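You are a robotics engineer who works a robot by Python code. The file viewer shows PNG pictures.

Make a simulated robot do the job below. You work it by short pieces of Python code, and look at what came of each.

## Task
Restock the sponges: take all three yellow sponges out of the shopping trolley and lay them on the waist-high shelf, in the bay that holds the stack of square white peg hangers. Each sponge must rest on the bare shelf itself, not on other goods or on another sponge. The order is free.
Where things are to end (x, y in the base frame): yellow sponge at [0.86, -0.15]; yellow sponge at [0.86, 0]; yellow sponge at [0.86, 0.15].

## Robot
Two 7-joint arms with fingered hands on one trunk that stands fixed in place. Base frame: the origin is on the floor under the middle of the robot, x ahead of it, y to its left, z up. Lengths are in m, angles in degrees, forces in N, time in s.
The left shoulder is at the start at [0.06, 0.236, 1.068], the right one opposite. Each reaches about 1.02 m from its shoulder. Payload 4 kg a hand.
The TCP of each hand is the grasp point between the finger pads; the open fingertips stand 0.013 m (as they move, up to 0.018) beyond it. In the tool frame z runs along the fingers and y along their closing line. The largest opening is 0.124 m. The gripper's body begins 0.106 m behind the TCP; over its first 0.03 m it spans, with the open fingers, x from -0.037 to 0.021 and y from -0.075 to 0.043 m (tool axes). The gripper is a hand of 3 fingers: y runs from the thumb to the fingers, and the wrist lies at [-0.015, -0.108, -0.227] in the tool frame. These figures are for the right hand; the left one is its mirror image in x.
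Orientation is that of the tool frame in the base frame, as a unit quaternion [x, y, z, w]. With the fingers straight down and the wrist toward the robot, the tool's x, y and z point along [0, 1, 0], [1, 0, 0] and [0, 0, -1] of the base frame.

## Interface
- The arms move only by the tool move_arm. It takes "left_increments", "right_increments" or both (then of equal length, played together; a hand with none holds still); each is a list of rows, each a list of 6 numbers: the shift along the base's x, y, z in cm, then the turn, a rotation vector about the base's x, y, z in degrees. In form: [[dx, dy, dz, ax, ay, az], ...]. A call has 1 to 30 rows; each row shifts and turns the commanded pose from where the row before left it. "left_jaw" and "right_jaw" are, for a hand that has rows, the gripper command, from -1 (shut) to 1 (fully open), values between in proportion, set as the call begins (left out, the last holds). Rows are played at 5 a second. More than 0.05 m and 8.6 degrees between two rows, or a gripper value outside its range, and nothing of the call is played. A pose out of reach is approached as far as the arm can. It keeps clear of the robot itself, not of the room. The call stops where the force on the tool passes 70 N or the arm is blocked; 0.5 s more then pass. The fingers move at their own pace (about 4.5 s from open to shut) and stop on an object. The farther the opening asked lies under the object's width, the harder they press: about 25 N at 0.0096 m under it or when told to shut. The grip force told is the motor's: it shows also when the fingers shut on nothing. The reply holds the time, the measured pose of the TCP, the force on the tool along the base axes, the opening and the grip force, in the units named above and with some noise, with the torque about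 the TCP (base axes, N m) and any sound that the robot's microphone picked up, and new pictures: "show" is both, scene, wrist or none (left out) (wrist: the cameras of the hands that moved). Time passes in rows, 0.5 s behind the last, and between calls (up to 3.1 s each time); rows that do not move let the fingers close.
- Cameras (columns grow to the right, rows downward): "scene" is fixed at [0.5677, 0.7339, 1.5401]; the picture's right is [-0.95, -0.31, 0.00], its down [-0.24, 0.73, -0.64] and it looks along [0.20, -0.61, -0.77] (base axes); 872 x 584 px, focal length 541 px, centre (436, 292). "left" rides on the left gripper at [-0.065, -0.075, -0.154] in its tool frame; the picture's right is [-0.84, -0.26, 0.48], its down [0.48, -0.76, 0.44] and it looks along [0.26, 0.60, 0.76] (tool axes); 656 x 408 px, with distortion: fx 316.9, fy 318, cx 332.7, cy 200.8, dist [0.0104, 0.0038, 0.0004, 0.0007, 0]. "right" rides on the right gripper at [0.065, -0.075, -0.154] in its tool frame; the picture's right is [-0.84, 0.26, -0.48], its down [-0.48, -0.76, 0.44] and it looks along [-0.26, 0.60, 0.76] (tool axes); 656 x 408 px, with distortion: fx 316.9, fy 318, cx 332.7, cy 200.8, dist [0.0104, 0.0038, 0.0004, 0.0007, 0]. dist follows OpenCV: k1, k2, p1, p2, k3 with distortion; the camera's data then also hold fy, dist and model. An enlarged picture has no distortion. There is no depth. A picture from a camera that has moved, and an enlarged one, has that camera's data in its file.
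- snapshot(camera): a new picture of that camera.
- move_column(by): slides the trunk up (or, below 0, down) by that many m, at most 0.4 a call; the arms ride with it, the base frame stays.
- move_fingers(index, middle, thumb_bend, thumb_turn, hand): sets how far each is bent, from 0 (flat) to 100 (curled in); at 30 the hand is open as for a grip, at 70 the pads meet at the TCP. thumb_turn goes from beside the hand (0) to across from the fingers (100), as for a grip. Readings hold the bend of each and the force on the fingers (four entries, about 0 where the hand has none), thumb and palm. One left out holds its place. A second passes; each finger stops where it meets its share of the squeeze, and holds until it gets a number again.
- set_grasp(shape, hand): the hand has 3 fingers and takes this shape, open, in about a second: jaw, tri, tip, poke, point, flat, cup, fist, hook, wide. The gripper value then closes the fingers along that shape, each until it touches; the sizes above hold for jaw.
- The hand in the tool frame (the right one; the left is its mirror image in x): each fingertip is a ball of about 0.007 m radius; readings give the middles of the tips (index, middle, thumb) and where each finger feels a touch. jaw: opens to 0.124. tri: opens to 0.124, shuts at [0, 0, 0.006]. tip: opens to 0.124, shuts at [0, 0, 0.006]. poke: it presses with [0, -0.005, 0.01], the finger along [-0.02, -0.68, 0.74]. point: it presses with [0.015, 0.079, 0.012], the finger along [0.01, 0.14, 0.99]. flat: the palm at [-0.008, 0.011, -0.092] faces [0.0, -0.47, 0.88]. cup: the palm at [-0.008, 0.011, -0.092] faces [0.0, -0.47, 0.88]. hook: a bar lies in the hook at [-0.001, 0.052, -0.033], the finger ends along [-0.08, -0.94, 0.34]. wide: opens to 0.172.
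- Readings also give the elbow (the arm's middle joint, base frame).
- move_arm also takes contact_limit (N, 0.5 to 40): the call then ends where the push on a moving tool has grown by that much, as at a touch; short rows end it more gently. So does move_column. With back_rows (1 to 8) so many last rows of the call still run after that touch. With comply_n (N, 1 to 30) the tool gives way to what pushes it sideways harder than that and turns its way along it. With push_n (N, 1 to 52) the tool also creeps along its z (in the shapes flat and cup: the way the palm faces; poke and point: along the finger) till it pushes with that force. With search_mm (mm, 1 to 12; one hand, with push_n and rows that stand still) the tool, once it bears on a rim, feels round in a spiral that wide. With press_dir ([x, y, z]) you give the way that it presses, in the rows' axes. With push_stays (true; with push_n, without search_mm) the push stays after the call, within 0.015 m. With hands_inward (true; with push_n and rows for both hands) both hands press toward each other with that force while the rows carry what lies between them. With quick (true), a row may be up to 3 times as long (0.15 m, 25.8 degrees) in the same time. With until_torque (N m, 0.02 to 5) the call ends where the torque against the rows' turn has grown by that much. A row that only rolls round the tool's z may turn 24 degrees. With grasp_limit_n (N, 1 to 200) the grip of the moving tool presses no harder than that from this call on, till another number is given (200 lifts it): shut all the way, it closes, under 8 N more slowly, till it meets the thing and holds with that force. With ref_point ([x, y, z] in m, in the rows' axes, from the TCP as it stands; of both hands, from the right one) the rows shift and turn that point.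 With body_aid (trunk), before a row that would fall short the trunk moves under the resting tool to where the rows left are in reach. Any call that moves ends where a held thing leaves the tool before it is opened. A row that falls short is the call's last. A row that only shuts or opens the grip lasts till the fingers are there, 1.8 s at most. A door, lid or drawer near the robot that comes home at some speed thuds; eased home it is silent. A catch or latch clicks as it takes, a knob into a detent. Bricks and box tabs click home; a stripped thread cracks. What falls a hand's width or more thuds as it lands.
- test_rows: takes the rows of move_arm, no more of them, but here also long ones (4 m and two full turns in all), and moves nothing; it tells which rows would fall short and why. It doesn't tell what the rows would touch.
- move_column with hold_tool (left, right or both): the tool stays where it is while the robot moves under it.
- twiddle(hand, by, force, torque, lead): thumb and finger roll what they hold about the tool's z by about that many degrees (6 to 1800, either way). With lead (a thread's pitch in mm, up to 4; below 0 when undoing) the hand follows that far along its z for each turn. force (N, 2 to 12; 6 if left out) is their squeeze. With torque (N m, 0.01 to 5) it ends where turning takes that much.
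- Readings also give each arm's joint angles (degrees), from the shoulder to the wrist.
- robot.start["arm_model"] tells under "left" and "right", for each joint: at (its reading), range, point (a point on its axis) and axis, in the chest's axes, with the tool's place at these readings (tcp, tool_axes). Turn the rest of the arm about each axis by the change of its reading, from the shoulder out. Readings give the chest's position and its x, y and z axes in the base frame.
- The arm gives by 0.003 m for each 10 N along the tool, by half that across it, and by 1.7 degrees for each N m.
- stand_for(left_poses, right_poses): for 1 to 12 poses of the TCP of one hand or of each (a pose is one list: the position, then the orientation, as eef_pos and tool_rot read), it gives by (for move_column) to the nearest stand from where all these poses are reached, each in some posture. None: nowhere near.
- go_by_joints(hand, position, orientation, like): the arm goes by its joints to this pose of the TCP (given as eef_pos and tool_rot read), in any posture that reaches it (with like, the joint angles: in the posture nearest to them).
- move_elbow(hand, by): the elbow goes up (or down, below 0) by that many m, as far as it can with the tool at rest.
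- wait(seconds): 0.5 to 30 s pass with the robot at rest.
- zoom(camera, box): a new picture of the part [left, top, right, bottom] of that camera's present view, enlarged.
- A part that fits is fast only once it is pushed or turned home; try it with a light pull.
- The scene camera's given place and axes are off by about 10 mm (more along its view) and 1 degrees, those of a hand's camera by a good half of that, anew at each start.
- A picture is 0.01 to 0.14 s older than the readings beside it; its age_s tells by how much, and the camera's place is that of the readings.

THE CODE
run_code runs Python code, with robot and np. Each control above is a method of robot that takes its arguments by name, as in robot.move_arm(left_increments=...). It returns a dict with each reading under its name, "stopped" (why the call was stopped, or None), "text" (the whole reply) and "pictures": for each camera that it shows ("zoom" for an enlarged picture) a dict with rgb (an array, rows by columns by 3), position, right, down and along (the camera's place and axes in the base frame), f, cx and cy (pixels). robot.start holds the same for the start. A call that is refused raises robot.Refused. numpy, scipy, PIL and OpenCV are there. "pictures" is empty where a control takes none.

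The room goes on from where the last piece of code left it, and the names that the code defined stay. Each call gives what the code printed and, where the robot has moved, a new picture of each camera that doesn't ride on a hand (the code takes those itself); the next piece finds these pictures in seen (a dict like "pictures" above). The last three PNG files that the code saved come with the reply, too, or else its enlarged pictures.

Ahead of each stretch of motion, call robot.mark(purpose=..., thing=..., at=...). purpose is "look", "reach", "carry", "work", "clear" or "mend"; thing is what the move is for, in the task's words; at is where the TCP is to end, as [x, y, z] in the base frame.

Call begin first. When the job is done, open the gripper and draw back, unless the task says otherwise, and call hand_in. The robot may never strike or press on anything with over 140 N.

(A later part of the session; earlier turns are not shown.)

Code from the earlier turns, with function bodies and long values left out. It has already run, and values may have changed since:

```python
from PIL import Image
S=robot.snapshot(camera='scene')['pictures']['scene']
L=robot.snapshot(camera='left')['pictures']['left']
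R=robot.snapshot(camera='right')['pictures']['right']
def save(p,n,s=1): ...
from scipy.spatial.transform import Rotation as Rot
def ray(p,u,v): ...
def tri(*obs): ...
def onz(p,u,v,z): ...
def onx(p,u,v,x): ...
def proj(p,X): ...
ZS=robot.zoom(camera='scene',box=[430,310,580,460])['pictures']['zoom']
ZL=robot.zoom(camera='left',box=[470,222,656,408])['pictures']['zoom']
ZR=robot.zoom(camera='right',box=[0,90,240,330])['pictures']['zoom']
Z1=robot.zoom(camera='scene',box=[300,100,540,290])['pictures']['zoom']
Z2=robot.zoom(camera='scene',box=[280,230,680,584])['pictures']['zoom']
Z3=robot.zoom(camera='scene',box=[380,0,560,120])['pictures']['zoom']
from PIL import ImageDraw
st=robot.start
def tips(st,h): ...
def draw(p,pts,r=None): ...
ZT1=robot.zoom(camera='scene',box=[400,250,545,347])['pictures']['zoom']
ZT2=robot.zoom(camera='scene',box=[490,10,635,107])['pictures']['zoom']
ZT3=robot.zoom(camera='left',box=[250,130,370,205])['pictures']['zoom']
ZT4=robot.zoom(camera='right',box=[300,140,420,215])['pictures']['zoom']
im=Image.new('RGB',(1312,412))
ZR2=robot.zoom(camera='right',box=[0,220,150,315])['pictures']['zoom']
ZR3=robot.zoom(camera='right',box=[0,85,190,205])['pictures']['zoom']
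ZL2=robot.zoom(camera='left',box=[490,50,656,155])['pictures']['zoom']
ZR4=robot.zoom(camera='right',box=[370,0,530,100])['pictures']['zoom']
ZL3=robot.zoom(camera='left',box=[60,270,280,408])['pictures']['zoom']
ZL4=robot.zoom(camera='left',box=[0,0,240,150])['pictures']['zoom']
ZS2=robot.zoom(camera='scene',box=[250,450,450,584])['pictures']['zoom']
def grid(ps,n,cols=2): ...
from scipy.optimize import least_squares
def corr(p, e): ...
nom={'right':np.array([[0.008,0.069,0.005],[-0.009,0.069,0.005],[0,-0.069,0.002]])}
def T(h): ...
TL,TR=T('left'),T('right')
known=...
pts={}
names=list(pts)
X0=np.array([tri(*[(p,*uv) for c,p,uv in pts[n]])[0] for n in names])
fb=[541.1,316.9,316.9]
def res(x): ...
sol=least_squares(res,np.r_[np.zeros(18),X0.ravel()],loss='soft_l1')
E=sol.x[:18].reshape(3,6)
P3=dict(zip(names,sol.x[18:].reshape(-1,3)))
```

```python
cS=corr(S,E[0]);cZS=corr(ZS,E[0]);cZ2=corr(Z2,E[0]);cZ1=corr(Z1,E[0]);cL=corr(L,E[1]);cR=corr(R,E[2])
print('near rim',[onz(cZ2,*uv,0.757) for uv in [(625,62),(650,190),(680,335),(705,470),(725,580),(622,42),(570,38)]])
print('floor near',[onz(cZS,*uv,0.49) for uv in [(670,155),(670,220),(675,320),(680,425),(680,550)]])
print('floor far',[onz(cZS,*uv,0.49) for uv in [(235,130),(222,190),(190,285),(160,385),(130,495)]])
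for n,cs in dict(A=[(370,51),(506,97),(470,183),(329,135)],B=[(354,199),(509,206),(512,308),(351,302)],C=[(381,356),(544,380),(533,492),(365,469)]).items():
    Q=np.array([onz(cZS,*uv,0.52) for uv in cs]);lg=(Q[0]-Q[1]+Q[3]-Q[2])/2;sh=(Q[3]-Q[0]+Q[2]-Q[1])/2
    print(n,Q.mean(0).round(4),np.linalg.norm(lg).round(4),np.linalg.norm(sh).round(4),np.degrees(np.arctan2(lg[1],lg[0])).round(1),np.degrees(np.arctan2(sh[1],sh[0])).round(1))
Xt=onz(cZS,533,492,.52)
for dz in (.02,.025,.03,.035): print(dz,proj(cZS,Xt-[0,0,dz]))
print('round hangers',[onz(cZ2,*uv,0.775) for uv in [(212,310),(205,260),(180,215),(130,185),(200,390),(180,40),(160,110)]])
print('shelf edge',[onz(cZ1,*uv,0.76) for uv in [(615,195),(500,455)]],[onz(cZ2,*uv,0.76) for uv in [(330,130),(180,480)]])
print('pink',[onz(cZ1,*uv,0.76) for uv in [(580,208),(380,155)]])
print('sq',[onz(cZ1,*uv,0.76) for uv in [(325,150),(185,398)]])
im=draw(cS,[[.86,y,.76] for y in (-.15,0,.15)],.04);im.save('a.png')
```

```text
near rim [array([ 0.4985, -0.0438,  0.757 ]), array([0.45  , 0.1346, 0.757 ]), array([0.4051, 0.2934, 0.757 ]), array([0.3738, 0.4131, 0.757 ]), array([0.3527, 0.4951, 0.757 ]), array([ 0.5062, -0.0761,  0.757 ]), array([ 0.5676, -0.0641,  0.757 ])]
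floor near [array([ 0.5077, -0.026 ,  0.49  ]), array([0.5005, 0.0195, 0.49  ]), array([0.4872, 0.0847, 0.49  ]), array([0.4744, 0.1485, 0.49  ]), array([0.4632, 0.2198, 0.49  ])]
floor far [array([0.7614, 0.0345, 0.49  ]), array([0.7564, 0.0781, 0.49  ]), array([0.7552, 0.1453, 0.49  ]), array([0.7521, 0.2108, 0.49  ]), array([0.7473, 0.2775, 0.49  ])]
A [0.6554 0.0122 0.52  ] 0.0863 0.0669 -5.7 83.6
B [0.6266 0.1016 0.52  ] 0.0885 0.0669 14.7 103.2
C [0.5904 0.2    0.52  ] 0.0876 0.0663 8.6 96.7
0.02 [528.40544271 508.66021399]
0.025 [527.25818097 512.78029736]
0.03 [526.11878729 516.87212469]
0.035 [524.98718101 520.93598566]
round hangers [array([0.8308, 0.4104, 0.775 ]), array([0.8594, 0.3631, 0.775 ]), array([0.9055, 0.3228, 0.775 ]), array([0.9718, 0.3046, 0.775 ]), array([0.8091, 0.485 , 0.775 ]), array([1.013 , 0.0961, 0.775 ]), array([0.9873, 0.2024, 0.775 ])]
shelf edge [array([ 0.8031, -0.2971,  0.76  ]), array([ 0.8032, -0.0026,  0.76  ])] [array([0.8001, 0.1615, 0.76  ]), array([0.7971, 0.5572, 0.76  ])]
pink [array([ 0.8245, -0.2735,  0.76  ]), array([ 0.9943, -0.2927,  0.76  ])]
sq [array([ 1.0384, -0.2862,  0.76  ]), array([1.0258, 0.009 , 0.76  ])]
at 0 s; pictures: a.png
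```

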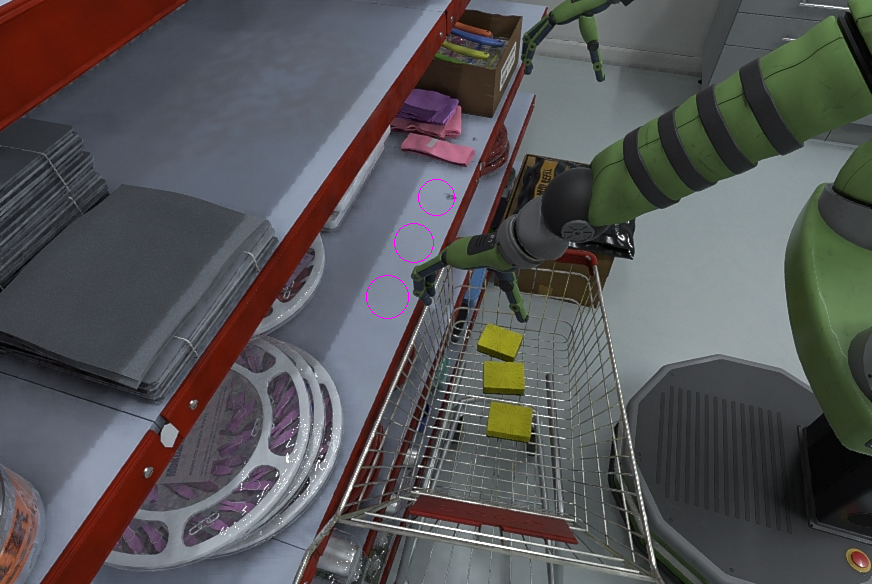

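```python
AM=st['arm_model']
def fk(h,q,chest=None):
    m=AM[h];Rm=np.eye(3);t=np.zeros(3);P=[];Ax=[]
    for i in range(7):
        p=np.array(m['point'][i]);a=np.array(m['axis'][i]);a=a/np.linalg.norm(a)
        P.append(Rm@p+t);Ax.append(Rm@a)
        Ri=Rot.from_rotvec(a*np.radians(q[i]-m['at'][i])).as_matrix()
        t=Rm@(p-Ri@p)+t;Rm=Rm@Ri
    tcp=Rm@np.array(m['tcp'])+t;Rt=Rm@np.array(m['tool_axes']).T
    c=chest or st;C=np.array(c['chest axes']).T;c0=np.array(c['chest position'])
    return C@tcp+c0,C@Rt,np.array(P)@C.T+c0,np.array(Ax)@C.T
tcp,Rt,P,Ax=fk('left',st['left_joint angles']);print(tcp,P[3],P[5])
ZW=corr(robot.zoom(camera='scene',box=[440,90,740,290])['pictures']['zoom'],E[0])
im=Image.fromarray(ZW['rgb'].astype(np.uint8));d=ImageDraw.Draw(im)
def circ(d,p,X,r,col=(255,0,255)):
    u,v=proj(p,X);rr=r*p['f']/((X-p['position'])@p['along']);d.ellipse([u-rr,v-rr,u+rr,v+rr],outline=col)
for s,r in [(0,.035),(.05,.04),(.1,.04),(.2,.045)]: circ(d,ZW,P[5]+Ax[4]*s,r)
for s,r in [(.04,.035),(.07,.035)]: circ(d,ZW,P[5]-Ax[6]*s,r,(0,255,255))
circ(d,ZW,np.array(L['position']),.015,(255,255,0))
im.save('a.png')
R0=Rot.from_matrix(np.array([[0,1,0],[1,0,0],[0,0,-1.]]).T)
def ori(yaw,pitch=0,roll=0): return Rot.from_euler('z',yaw,degrees=True)*Rot.from_euler('y',pitch,degrees=True)*Rot.from_euler('x',roll,degrees=True)*R0
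def row(p0,r0,p1,r1): return list((np.array(p1)-p0)*100)+list(np.degrees((r1*r0.inv()).as_rotvec()))
p0=np.array(st['left_eef_pos']);r0=Rot.from_quat(st['left_tool_rot'])
W=[(p0,r0),([.6,.2,.8],ori(8,4)),([.59,.2,.51],ori(8,4)),([.62,.2,.83],ori(8,4)),([.86,.15,.83],ori(0,4)),([.86,.15,.78],ori(0,4))]
print(robot.test_rows(left_increments=[row(*a,*b) for a,b in zip(W,W[1:])]))
p0=np.array(st['right_eef_pos']);r0=Rot.from_quat(st['right_tool_rot'])
W=[(p0,r0),([.655,.012,.8],ori(-6,4)),([.655,.012,.51],ori(-6,4)),([.655,.012,.83],ori(-6,4)),([.86,-.15,.83],ori(0,4)),([.86,-.15,.78],ori(0,4)),([.627,.1,.83],ori(14,4)),([.627,.1,.51],ori(14,4)),([.627,.1,.83],ori(14,4)),([.86,0,.78],ori(0,4))]
print(robot.test_rows(right_increments=[row(*a,*b) for a,b in zip(W,W[1:])]))
```

```text
[0.66730434 0.26178164 0.93933054] [0.27243006 0.26547413 1.40449867] [0.55970336 0.27712936 1.16605426]
{'stopped': None, 'text': 'every row is in reach\nleft fingertips at the last pose, as now bent (base frame): [[0.927, 0.142, 0.772], [0.927, 0.159, 0.772], [0.79, 0.15, 0.784]]', 'every row is in reach': '', 'left fingertips at the last pose, as now bent (base frame)': [[0.927, 0.142, 0.772], [0.927, 0.159, 0.772], [0.79, 0.15, 0.784]], 'pictures': {}}
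{'stopped': None, 'text': 'every row is in reach\nright fingertips at the last pose, as now bent (base frame): [[0.926, 0.01, 0.771], [0.926, -0.007, 0.771], [0.789, 0.002, 0.783]]', 'every row is in reach': '', 'right fingertips at the last pose, as now bent (base frame)': [[0.926, 0.01, 0.771], [0.926, -0.007, 0.771], [0.789, 0.002, 0.783]], 'pictures': {}}
at 0 s; pictures: scene, a.png
```

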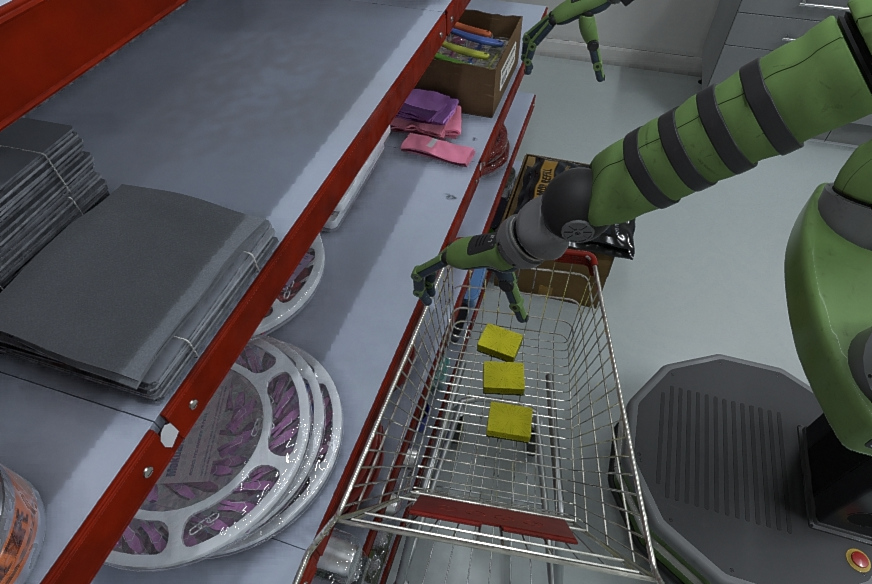

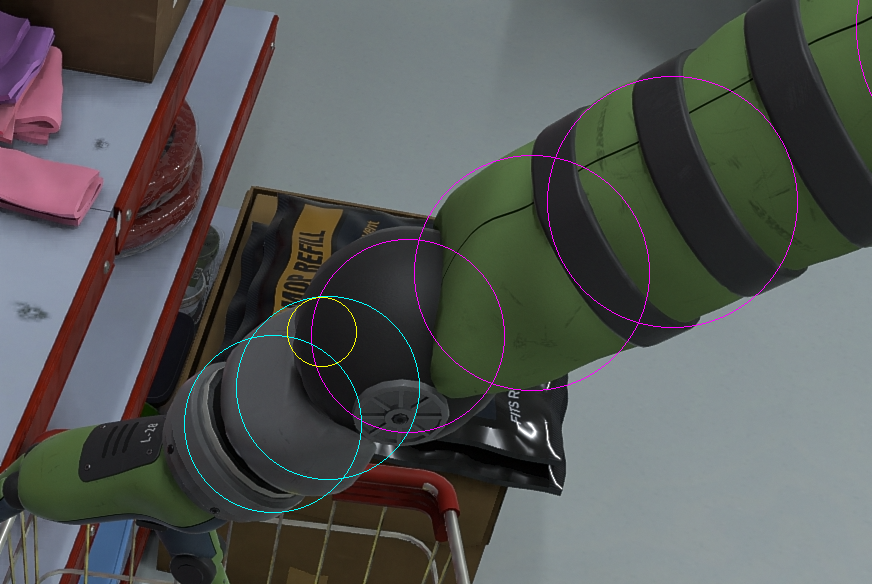

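```python
def ik_path(h,q,W,chest=None,n=25):
    q=np.array(q,float);out=[]
    for (pa,ra),(pb,rb) in zip(W,W[1:]):
        for s in np.linspace(0,1,n)[1:]:
            p=np.array(pa)*(1-s)+np.array(pb)*s;r=Rot.from_rotvec((rb*ra.inv()).as_rotvec()*s)*ra
            for it in range(3):
                t,Rt,P,Ax=fk(h,q,chest)
                J=np.r_[np.cross(Ax,t-P).T,Ax.T]
                e=np.r_[p-t,(r*Rot.from_matrix(Rt).inv()).as_rotvec()]
                q+=np.degrees(J.T@np.linalg.solve(J@J.T+1e-5*np.eye(6),e))
        out.append(q.copy())
    return out
rimpts=np.array([[.3527,.495,.757],[.4051,.2934,.757],[.45,.1346,.757],[.4985,-.0438,.757],[.515,-.072,.757],[.5676,-.0641,.757],[.765,-.035,.757],[.782,0,.757],[.782,.55,.757]])
RIM=np.concatenate([np.linspace(a,b,40) for a,b in zip(rimpts,rimpts[1:])])
UP=np.concatenate([np.linspace([.885,-.6,z],[.885,.6,z],200) for z in (1.045,1.07,1.092)])
def clear(h,q,chest=None,O=RIM):
    t,Rt,P,Ax=fk(h,q,chest);a=P[4]-P[5];a/=np.linalg.norm(a);b=P[6]-P[5];b/=np.linalg.norm(b)
    sp=[(P[5]+a*s,.043+s*.05) for s in np.linspace(0,.3,31)]+[(P[5]+b*s,.04) for s in np.linspace(0,.1,6)]
    cam=t+Rt@np.array([-.065 if h=='left' else .065,-.075,-.154])
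    return round(min(np.linalg.norm(O-c,axis=1).min()-r-.004 for c,r in sp),3),'wrist',P[5].round(3),'fore',a.round(2),'cam',cam.round(3)
SP=dict(A=([.6554,.012,.505],-6),B=([.6266,.1016,.505],14),C=([.5904,.2,.505],8))
for h,n in (('left','C'),('left','B'),('right','B'),('right','A'),('left','A')):
  for pit,rol in ((0,0),(5,0),(4,-10),(4,-20)):
    p,y=SP[n];o=ori(y,pit,rol)
    W=[(st[h+'_eef_pos'],Rot.from_quat(st[h+'_tool_rot'])),(np.array(p)+[0,0,.3],o),(p,o)]
    q=ik_path(h,st[h+'_joint angles'],W)[-1];print(h,n,pit,rol,*clear(h,q),q.round())
```

```text
left C 0 0 0.0 wrist [0.482 0.2   0.732] fore [ 0.03 -0.07  1.  ] cam [0.525 0.125 0.659] [-12.  83. -24. 103.  10. -39.   7.]
left C 5 0 0.02 wrist [0.502 0.203 0.74 ] fore [-0.02 -0.05  1.  ] cam [0.539 0.127 0.665] [-11.  81. -23. 101.  10. -31.   5.]
left C 4 -10 0.022 wrist [0.492 0.241 0.733] fore [0.01 0.16 0.99] cam [0.533 0.154 0.673] [  5.  77. -11. 102.  -0. -35.   2.]
left C 4 -20 0.026 wrist [0.486 0.278 0.72 ] fore [-0.06  0.36  0.93] cam [0.529 0.183 0.677] [ 23.  76.   3. 101. -11. -33.  -3.]
left B 0 0 -0.002 wrist [0.519 0.09  0.732] fore [-0.2  -0.17  0.97] cam [0.57  0.02  0.659] [-31.  92. -32.  93.  28. -24.  17.]
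left B 5 0 0.019 wrist [0.538 0.095 0.74 ] fore [-0.23 -0.14  0.96] cam [0.583 0.024 0.665] [-29.  90. -31.  91.  26. -18.  16.]
left B 4 -10 0.02 wrist [0.524 0.132 0.733] fore [-0.09  0.04  0.99] cam [0.574 0.05  0.673] [-14.  84. -18.  94.  16. -29.  13.]
left B 4 -20 0.023 wrist [0.514 0.168 0.72 ] fore [-0.04  0.23  0.97] cam [0.567 0.078 0.677] [  1.  82.  -6.  96.   4. -35.  11.]
right B 0 0 -0.022 wrist [0.526 0.061 0.732] fore [-0.64  0.2   0.75] cam [0.538 0.147 0.659] [-59. 112. -52.  79. -31. -20.  91.]
right B 5 0 0.004 wrist [0.545 0.066 0.74 ] fore [-0.56  0.1   0.82] cam [0.551 0.15  0.665] [-51. 105. -44.  75. -45. -13.  91.]
right B 4 -10 0.006 wrist [0.532 0.103 0.738] fore [-0.43 -0.08  0.9 ] cam [0.542 0.174 0.65 ] [ -45.  100.  -29.   73. -103.   10.  131.]
right B 4 -20 0.003 wrist [0.522 0.141 0.73 ] fore [-0.38 -0.22  0.9 ] cam [0.535 0.196 0.632] [-42. 101. -20.  67. -85.  25. 101.]
right A 0 0 -0.019 wrist [0.547 0.008 0.732] fore [-0.65  0.3   0.69] cam [0.588 0.084 0.659] [-56. 114. -58.  80. -42. -15. 119.]
right A 5 0 0.01 wrist [0.567 0.006 0.74 ] fore [-0.55  0.2   0.81] cam [0.601 0.083 0.665] [-47. 105. -48.  78. -50.  -9. 111.]
right A 4 -10 0.023 wrist [0.567 0.046 0.738] fore [-0.44 -0.03  0.9 ] cam [0.6   0.109 0.65 ] [-38.  98. -31.  73. -76.  15. 116.]
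right A 4 -20 0.03 wrist [0.57  0.085 0.73 ] fore [-0.41 -0.2   0.89] cam [0.601 0.132 0.632] [-34.  99. -21.  66. -72.  32.  99.]
left A 0 0 0.013 wrist [0.55  0.038 0.732] fore [-0.27 -0.    0.96] cam [ 0.574 -0.045  0.659] [-29.  92. -25.  84.  17. -22.   5.]
left A 5 0 0.031 wrist [0.57  0.036 0.74 ] fore [-0.32  0.01  0.95] cam [ 0.588 -0.046  0.665] [-28.  92. -25.  81.  17. -14.   5.]
left A 4 -10 0.046 wrist [0.57  0.076 0.733] fore [-0.21  0.2   0.96] cam [ 0.588 -0.018  0.673] [-13.  87. -11.  83.   8. -20.  -2.]
left A 4 -20 0.059 wrist [0.573 0.113 0.72 ] fore [-0.2   0.39  0.9 ] cam [0.592 0.01  0.677] [  4.  86.   4.  83.  -1. -20.  -8.]
at 0 s; pictures: none, as the robot has not moved
```

```python
from scipy.ndimage import gaussian_filter1d
last=dict(st)
def pose(h): return np.array(last[h+'_eef_pos']),Rot.from_quat(last[h+'_tool_rot'])
def path(h,W,step=.035,smooth=.02,n=None):
    W=[pose(h)]+[(np.array(p,float),r) for p,r in W];r0=W[0][1]
    V=np.array([np.r_[p,(r*r0.inv()).as_rotvec()*.3] for p,r in W])
    s=np.r_[0,np.cumsum(np.linalg.norm(np.diff(V,axis=0),axis=1))];N=400;ss=np.linspace(0,s[-1],N)
    D=np.array([np.interp(ss,s,V[:,k]) for k in range(6)]).T
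    Dp=np.r_[2*D[0]-D[:0:-1],D,2*D[-1]-D[-2::-1]]
    D=gaussian_filter1d(Dp,min(smooth/(s[-1]/N),80),axis=0)[N-1:2*N-1]
    n=n or max(3,int(np.ceil(s[-1]/step))+2)
    w=np.minimum(np.minimum(np.arange(1,n+1),np.arange(n,0,-1)),3.);u=np.r_[0,np.cumsum(w)]/w.sum()
    Q=np.array([np.interp(u*s[-1],ss,D[:,k]) for k in range(6)]).T
    PS=[(q[:3],Rot.from_rotvec(q[3:]/.3)*r0) for q in Q]
    return [[float(x) for x in row(*a,*b)] for a,b in zip(PS,PS[1:])],PS
def rep(r,h):
    global last
    last={**last,**r}
    print('stopped',r['stopped'])
    print('\n'.join(l for l in r['text'].split('\n') if not l.startswith('right' if h=='left' else 'left' if h=='right' else '@@')))
def go(h,W,step=.035,smooth=.02,n=None,jaw=None,**kw):
    rows,PS=path(h,W,step,smooth,n)
    a={h+'_increments':rows};
    if jaw is not None:a[h+'_jaw']=jaw
    r=robot.move_arm(**a,**kw);rep(r,h);return r
oC=ori(8,4,-10)
robot.mark(purpose='reach',thing='yellow sponge',at=[.59,.2,.51])
r=go('left',[([.605,.215,.76],oC),([.592,.203,.60],oC)],smooth=.04,show='both')
L1=r['pictures']['left'];save(L1,'a.png',2)
print(clear('left',r['left_joint angles'],last))
```

```text
stopped None
t: 3.9
left_eef_pos: [0.5904, 0.2036, 0.6012]
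left_tool_rot: [0.652, 0.752, -0.082, 0.043]
left_wrist_force: [-0.4, 0.4, -0.5]
left_wrist_torque: [0.0, -0.03, -0.01]
left_finger_gap: 0.1236
left_gripper_force: 0.1
left_shape: jaw
left_bend: [30.0, 30.0, 30.0, 98.0]
left_finger forces: [0.0, 0.1, 0.1, 0.0, 0.0, 0.0]
left_fingertips: [[-0.0073, 0.0697, 0.005], [0.0093, 0.0689, 0.0053], [0.0003, -0.0686, 0.0022]]
left_joint angles: [2.2, 63.4, -10.6, 112.8, 2.3, -31.7, -1.1]
left_elbow: [0.4313, 0.3044, 1.1969]
left joints allow a turn about the tool's z of: [40.0, -40.0]
trunk travel left (down, up): [-0.431, 0.159]
chest position: [0.0036, 0.0003, 1.0664]
chest axes: [[1.0, 0.0, -0.0023], [0.0, 1.0, 0.0002], [0.0023, -0.0002, 1.0]]
(np.float64(0.055), 'wrist', array([0.492, 0.245, 0.83 ]), 'fore', array([-0.05,  0.18,  0.98]), 'cam', array([0.533, 0.158, 0.77 ]))
at 4 s; pictures: scene, a.png
```

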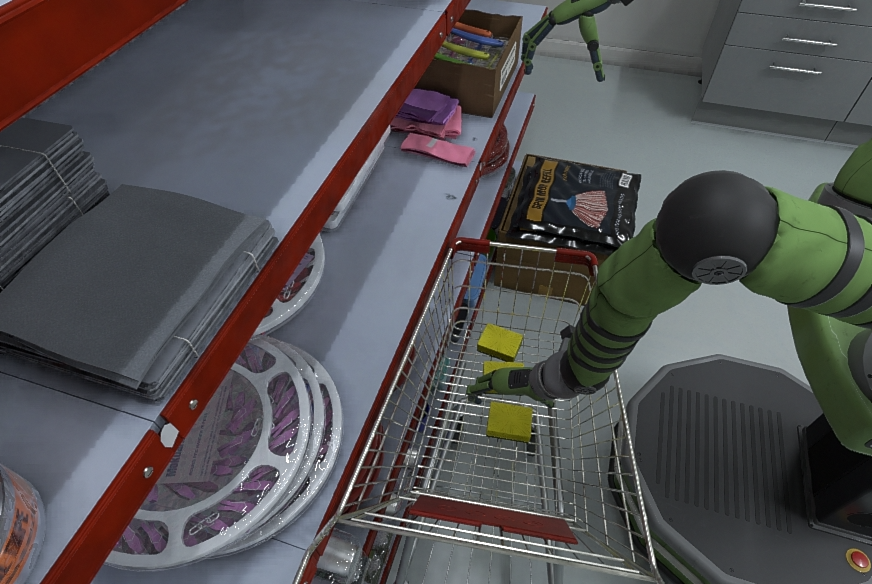

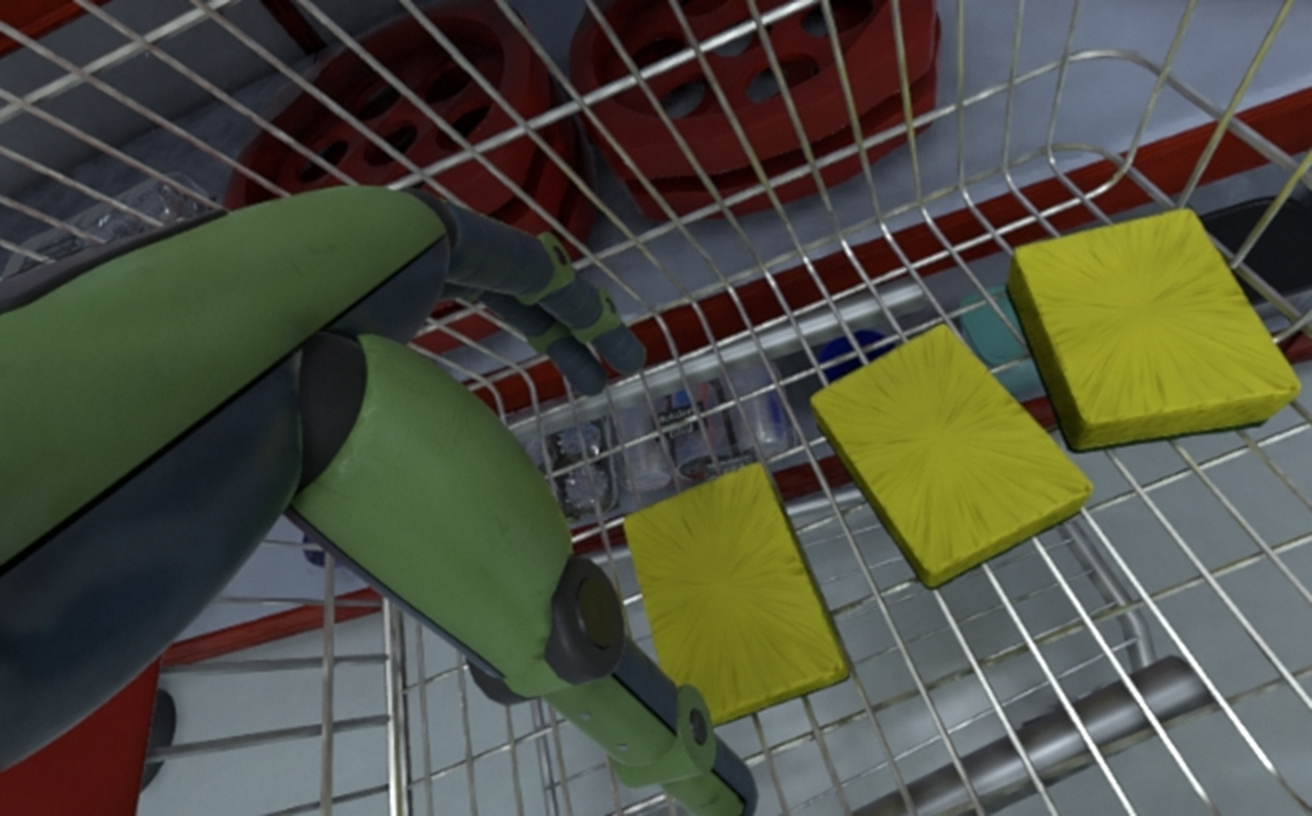

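```python
st1=dict(last)
Y1=robot.zoom(camera='left',box=[295,222,445,372])['pictures']['zoom']
Y2=robot.zoom(camera='left',box=[400,152,550,302])['pictures']['zoom']
Y3=robot.zoom(camera='left',box=[490,90,656,240])['pictures']['zoom']
Y4=robot.zoom(camera='scene',box=[450,350,600,450])['pictures']['zoom']
Y5=robot.zoom(camera='scene',box=[440,225,610,340])['pictures']['zoom']
allp=[P3[n] for n in names if n[0] in 'ABC']
grid([draw(corr(Y,E[1]),allp) for Y in (Y1,Y2,Y3)],'a.png')
draw(corr(Y4,E[0]),tips(st1,'left'),.007).save('b.png');draw(corr(Y5,E[0]),RIM[::8]).save('c.png')
for Y in (Y1,Y2,Y3,L1): print(Y['position'],Y['along'])
```

```text
[0.5344 0.1575 0.7685] [ 0.5209  0.1927 -0.8316]
[0.5344 0.1575 0.7685] [ 0.5209  0.1927 -0.8316]
[0.5344 0.1575 0.7685] [ 0.5209  0.1927 -0.8316]
[0.5344 0.1575 0.7685] [ 0.5209  0.1927 -0.8316]
at 4 s; pictures: a.png, b.png, c.png
```

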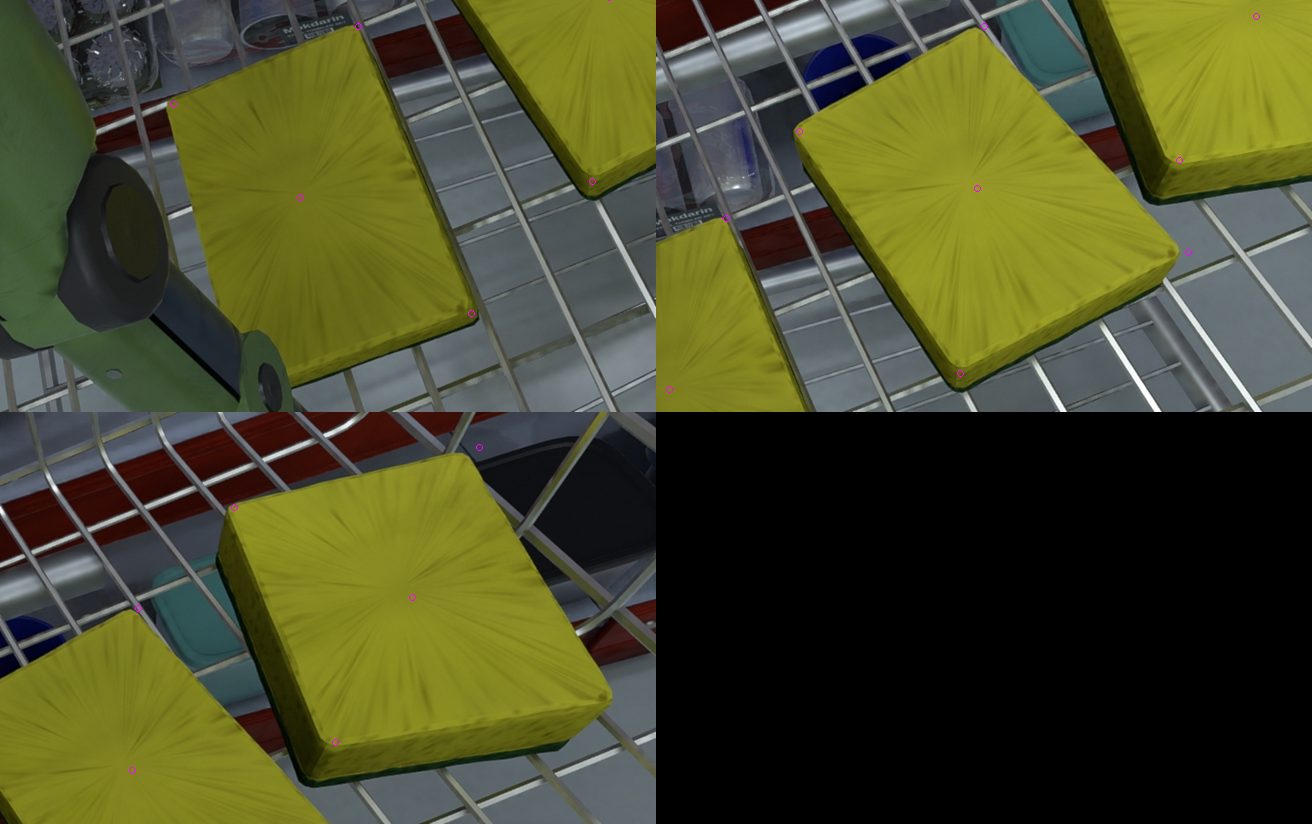

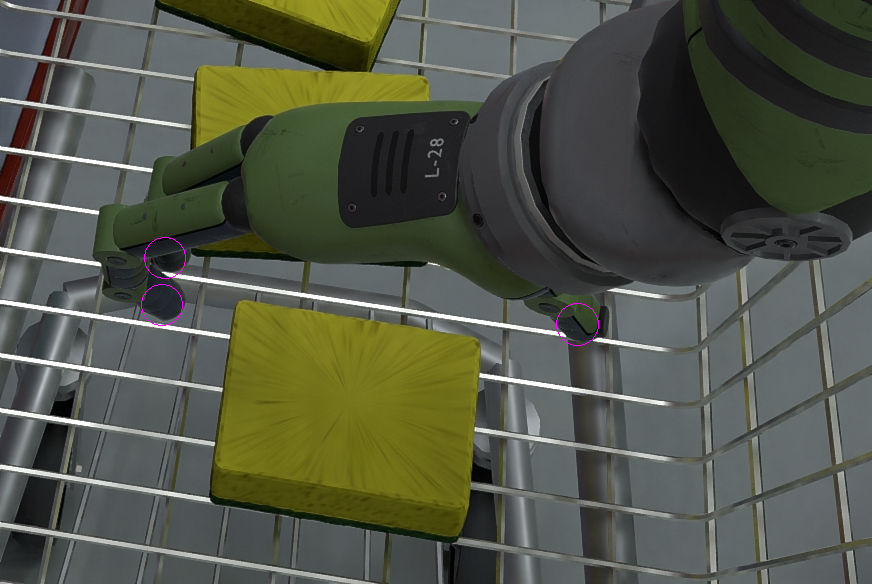

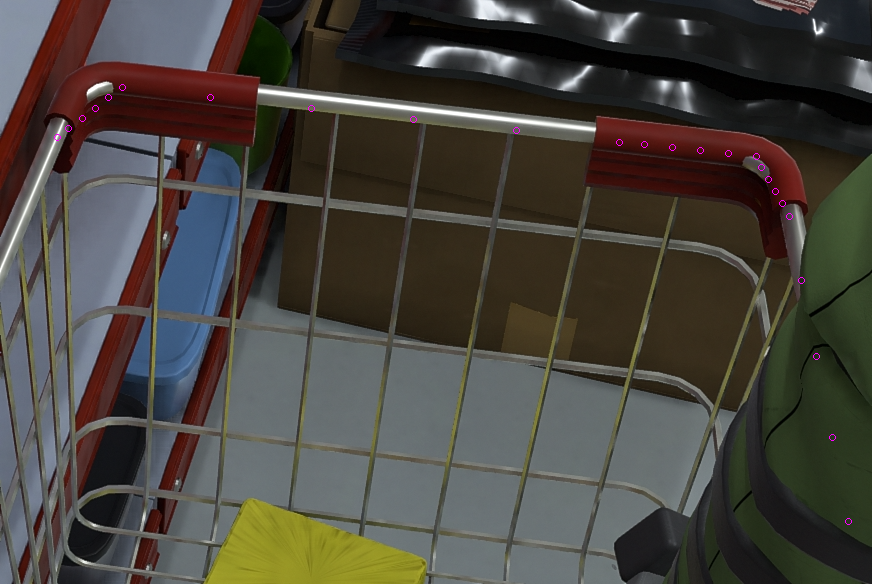

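```python
def T(h,s): return np.array(s[h+'_eef_pos'])+Rot.from_quat(s[h+'_tool_rot']).apply(nom[h])
T1=T('left',st1)
known+=[(0,Y4,(164,302),T1[1]),(0,Y4,(578,323),T1[2])]
for n,Y,uv in [('C1',Y1,(353,25)),('C2',Y1,(470,305)),('C4',Y1,(168,102)),('Cc',Y1,(295,193)),('B1',Y2,(978-656,28)),('B2',Y2,(1178-656,250)),('B3',Y2,(959-656,368)),('B4',Y2,(795-656,130)),('Bc',Y2,(972-656,185)),('A1',Y3,(465,453-412)),('A4',Y3,(231,507-412)),('A3',Y3,(330,741-412)),('Ac',Y3,(402,593-412))]:
    pts[n].append((1,Y,uv))
pts['A2']=[(0,ZS,(506,97)),(1,Y3,(610,695-412))]
pts['rimend'].append((0,Y5,(60,122)))
pts['rimf']=[(0,Y5,(258,95)),(2,ZR3,(799-656,349))]
names=list(pts)
X0=np.array([tri(*[(corr(p,E[c]),*uv) for c,p,uv in pts[n]])[0] for n in names])
sol=least_squares(res,np.r_[E.ravel(),X0.ravel()],loss='soft_l1')
E=sol.x[:18].reshape(3,6);print((E*[1e3,1e3,1e3,57.3,57.3,57.3]).round(2));print(np.abs(sol.fun).max(),np.sqrt((sol.fun**2).mean()))
P3=dict(zip(names,sol.x[18:].reshape(-1,3)))
for n in names: print(n,P3[n].round(4))
for dz in (.025,.03,.035): print(dz,proj(corr(Y3,E[1]),P3['A3']-[0,0,dz])+[0,412],proj(corr(Y3,E[1]),P3['A2']-[0,0,dz])+[0,412])
cZ2=corr(Z2,E[0]);print('near rim',[onz(cZ2,*uv,0.757) for uv in [(625,62),(650,190),(680,335),(705,470)]])
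```

```text
[[  0.81   0.67  -7.04   0.37  -0.33   0.68]
 [  7.65   4.81 -11.09  -0.16  -0.25   0.13]
 [  0.36  -5.13   8.26   0.06  -0.     0.22]]
1.9118536653912377 0.4164287893624386
A1 [ 0.6956 -0.0254  0.5189]
A4 [0.7036 0.0399 0.5187]
A3 [0.6177 0.0502 0.5204]
Ac [0.6563 0.0113 0.5171]
B1 [0.6778 0.08   0.5181]
B2 [0.5927 0.0612 0.5229]
B3 [0.5771 0.1229 0.5193]
B4 [0.6622 0.144  0.5162]
Bc [0.6261 0.1012 0.5199]
C1 [0.6381 0.1738 0.5199]
C2 [0.5522 0.1627 0.5219]
C4 [0.6309 0.2387 0.517 ]
Cc [0.5907 0.2018 0.523 ]
bolt1 [ 0.7969 -0.2657  0.7317]
bolt2 [ 0.7974 -0.3377  0.733 ]
st1 [ 0.83   -0.1604  0.7616]
st2 [ 0.8376 -0.389   0.7606]
ubolt [ 0.884  -0.3373  1.0663]
ulow [ 0.8853 -0.3092  1.0455]
utop [ 0.8879 -0.3092  1.0916]
rimend [ 0.781  -0.0034  0.7631]
rimw1 [0.783  0.0212 0.7558]
rimw2 [0.7828 0.0508 0.756 ]
rimback [0.7811 0.5508 0.7569]
flap [0.6966 0.4936 0.7095]
A2 [ 0.6091 -0.0111  0.5239]
rimf [ 0.7107 -0.0435  0.7602]
0.025 [309.43652134 777.43718589] [564.61095862 738.02864496]
0.03 [305.8642631  784.02193591] [556.42091913 745.80778239]
0.035 [302.40261693 790.40279449] [548.50436813 753.32715251]
near rim [array([ 0.4988, -0.0431,  0.757 ]), array([0.4502, 0.135 , 0.757 ]), array([0.4051, 0.2938, 0.757 ]), array([0.3738, 0.4134, 0.757 ])]
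at 4 s; pictures: none, as the robot has not moved
```

```python
robot.mark(purpose='reach',thing='yellow sponge',at=[.592,.2025,.513])
r=go('left',[([.5925,.2025,.513],oC)],step=.02)
if r['stopped'] is None and np.linalg.norm(r['left_wrist_force'])<3:
    r=robot.move_arm(left_increments=[[0]*6]*2,left_jaw=-1,grasp_limit_n=8,show='wrist');rep(r,'left')
    save(r['pictures']['left'],'a.png',2)
Y=robot.zoom(camera='scene',box=[450,350,660,490])['pictures']['zoom'];save(Y,'b.png')
print(clear('left',r['left_joint angles'],last))
```

```text
stopped None
t: 5.8
left_eef_pos: [0.5927, 0.2015, 0.5134]
left_tool_rot: [0.649, 0.755, -0.083, 0.042]
left_wrist_force: [0.1, -0.1, 0.7]
left_wrist_torque: [0.02, -0.02, 0.0]
left_finger_gap: 0.1236
left_gripper_force: 0.1
left_shape: jaw
left_bend: [30.0, 30.0, 30.0, 98.0]
left_finger forces: [0.1, 0.0, 0.0, 0.1, 0.1, 0.0]
left_fingertips: [[-0.0073, 0.0697, 0.005], [0.0093, 0.0689, 0.0053], [0.0003, -0.0686, 0.0022]]
left_joint angles: [6.1, 75.5, -10.0, 102.9, 0.7, -34.4, -0.5]
left_elbow: [0.4526, 0.3017, 1.1087]
left joints allow a turn about the tool's z of: [40.0, -50.0]
trunk travel left (down, up): [-0.431, 0.159]
chest position: [0.0037, 0.0003, 1.0664]
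chest axes: [[1.0, 0.0, -0.0024], [0.0, 1.0, 0.0002], [0.0024, -0.0002, 1.0]]
stopped None
t: 10.9
left_eef_pos: [0.5924, 0.2013, 0.5149]
left_tool_rot: [0.649, 0.755, -0.083, 0.041]
left_wrist_force: [0.2, -0.8, 2.7]
left_mean force: [0.34, 0.19, 1.33]
left_wrist_torque: [-0.03, 0.07, -0.01]
left_finger_gap: 0.0564
left_gripper_force: 8.2
left_shape: jaw
left_bend: [60.0, 58.0, 45.0, 99.0]
left_finger forces: [0.1, 0.2, 0.0, 0.0, 0.0, 0.0]
left_fingertips: [[-0.0084, 0.0217, 0.0042], [0.0083, 0.0263, 0.0053], [0.0004, -0.046, 0.005]]
left_joint angles: [6.1, 75.4, -10.0, 102.9, 0.7, -34.1, -0.5]
left_elbow: [0.4527, 0.2996, 1.109]
left joints allow a turn about the tool's z of: [40.0, -50.0]
trunk travel left (down, up): [-0.431, 0.159]
chest position: [0.0036, 0.0002, 1.0664]
chest axes: [[1.0, 0.0, -0.0022], [0.0, 1.0, 0.0003], [0.0022, -0.0003, 1.0]]
(np.float64(0.026), 'wrist', array([0.495, 0.243, 0.743]), 'fore', array([-0.01,  0.18,  0.98]), 'cam', array([0.536, 0.157, 0.683]))
at 11 s; pictures: scene, a.png, b.png
```

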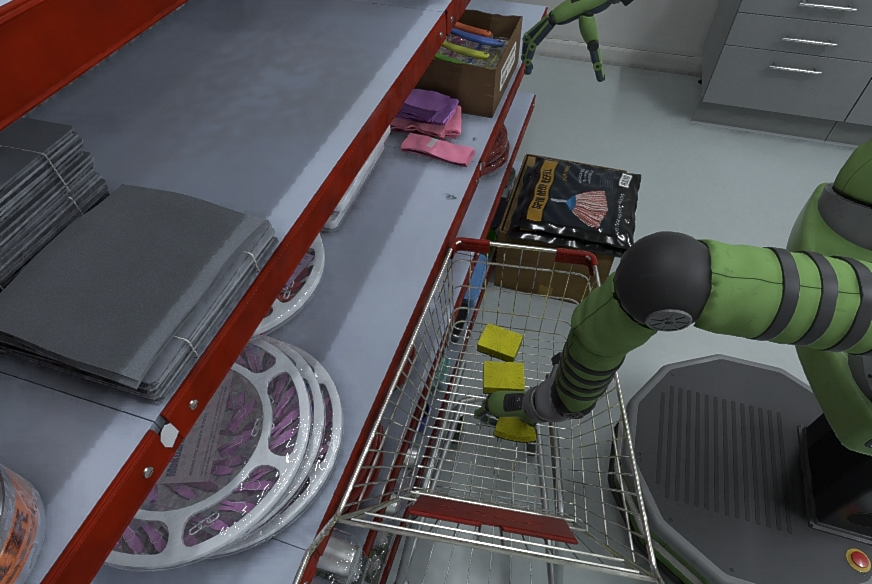

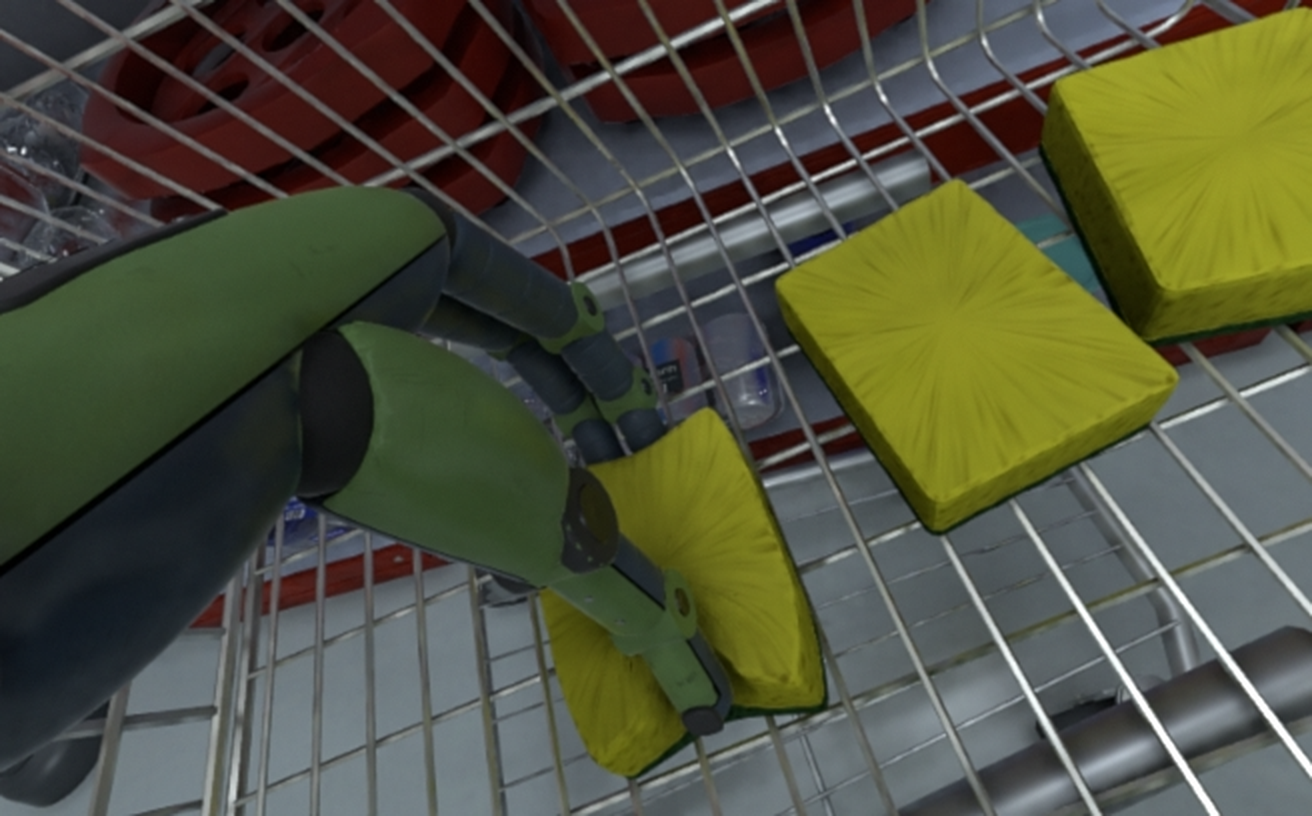

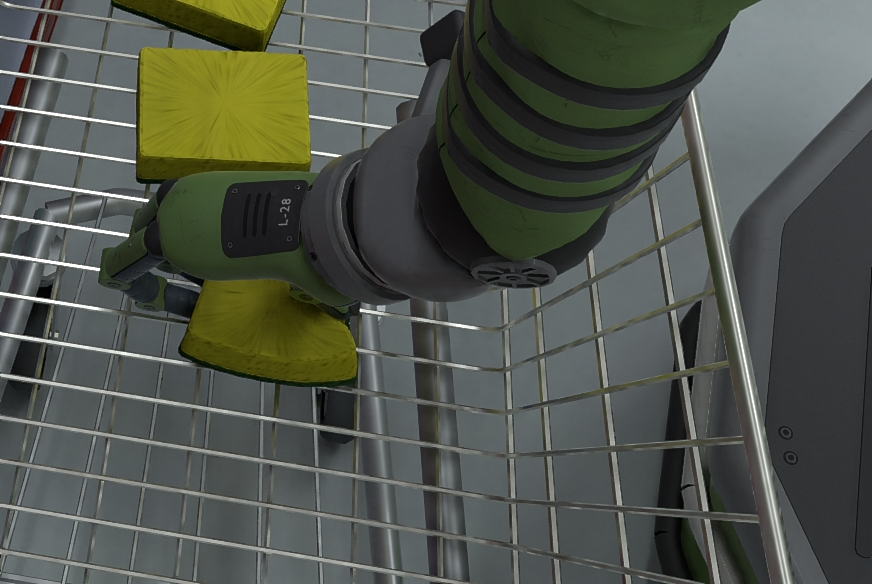

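```python
z=robot.zoom(camera='left',box=[220,180,480,400]);print(z['text']);save(z['pictures']['zoom'],'a.png',1.5)
Y=robot.zoom(camera='scene',box=[460,380,570,455])['pictures']['zoom'];save(Y,'b.png')
```

```text
1.89 times; it has an f, cx and cy of its own
at 11 s; pictures: a.png, b.png
```

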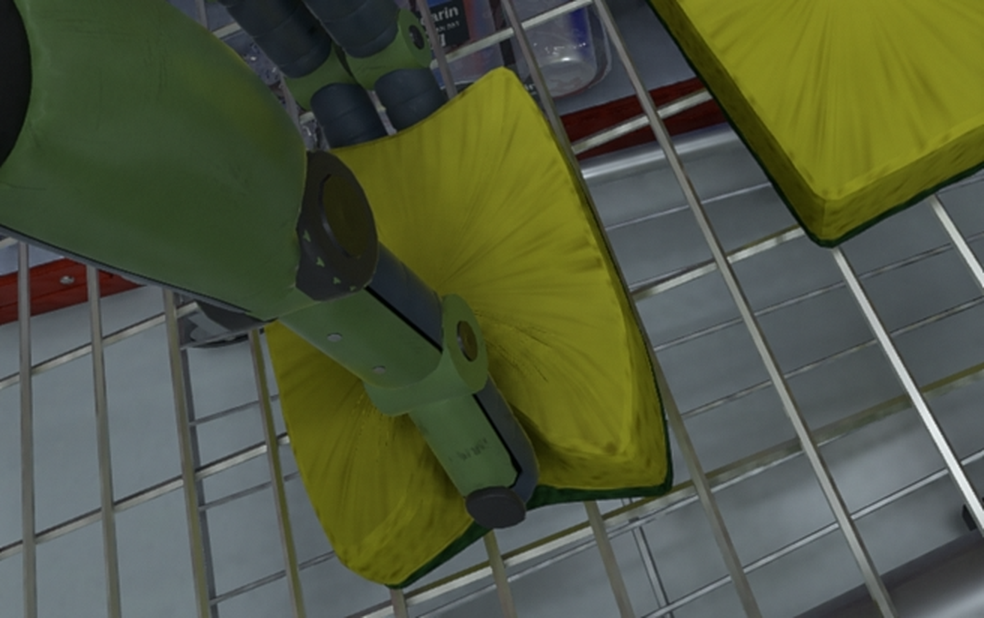

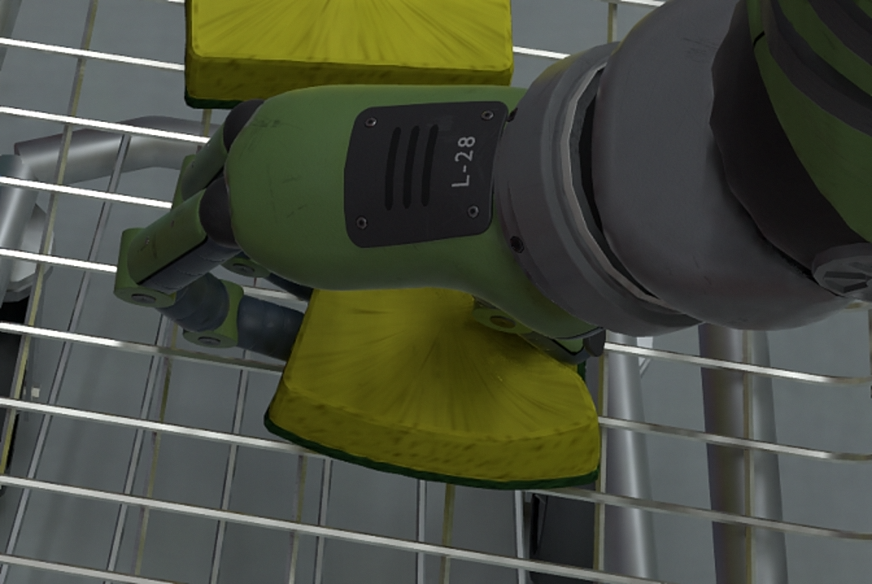

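```python
robot.mark(purpose='carry',thing='yellow sponge',at=[.865,.15,.787])
r=go('left',[([.596,.2015,.575],oC)],step=.015,grasp_limit_n=5,show='wrist')
save(r['pictures']['left'],'a.png',2)
Y=robot.zoom(camera='scene',box=[450,350,600,450])['pictures']['zoom'];save(Y,'b.png')
```

```text
stopped stopped in row 7 (left hand): the held thing left the tool; the commanded pose is now the measured one
t: 13.0
left_eef_pos: [0.5956, 0.2021, 0.5737]
left_tool_rot: [0.649, 0.755, -0.085, 0.045]
left_wrist_force: [0.1, 0.3, 0.1]
left_wrist_torque: [0.0, -0.02, 0.02]
left_finger_gap: 0.0355
left_gripper_force: 0.1
left_shape: jaw
left_bend: [66.0, 65.0, 53.0, 100.0]
left_finger forces: [0.0, 0.0, 0.0, 0.1, 0.0, 0.0]
left_fingertips: [[-0.0086, 0.013, 0.0036], [0.0087, 0.0159, 0.0039], [0.0, -0.0352, 0.0072]]
left_joint angles: [3.9, 67.5, -10.0, 109.2, 1.7, -32.4, -0.7]
left_elbow: [0.4405, 0.3067, 1.1641]
left joints allow a turn about the tool's z of: [40.0, -40.0]
trunk travel left (down, up): [-0.431, 0.159]
chest position: [0.0037, 0.0003, 1.0664]
chest axes: [[1.0, 0.0, -0.0023], [0.0, 1.0, 0.0002], [0.0023, -0.0002, 1.0]]
stopped in row 7 (left hand): the held thing left the tool; the commanded pose is now the measured one
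at 14 s; pictures: scene, a.png, b.png
```

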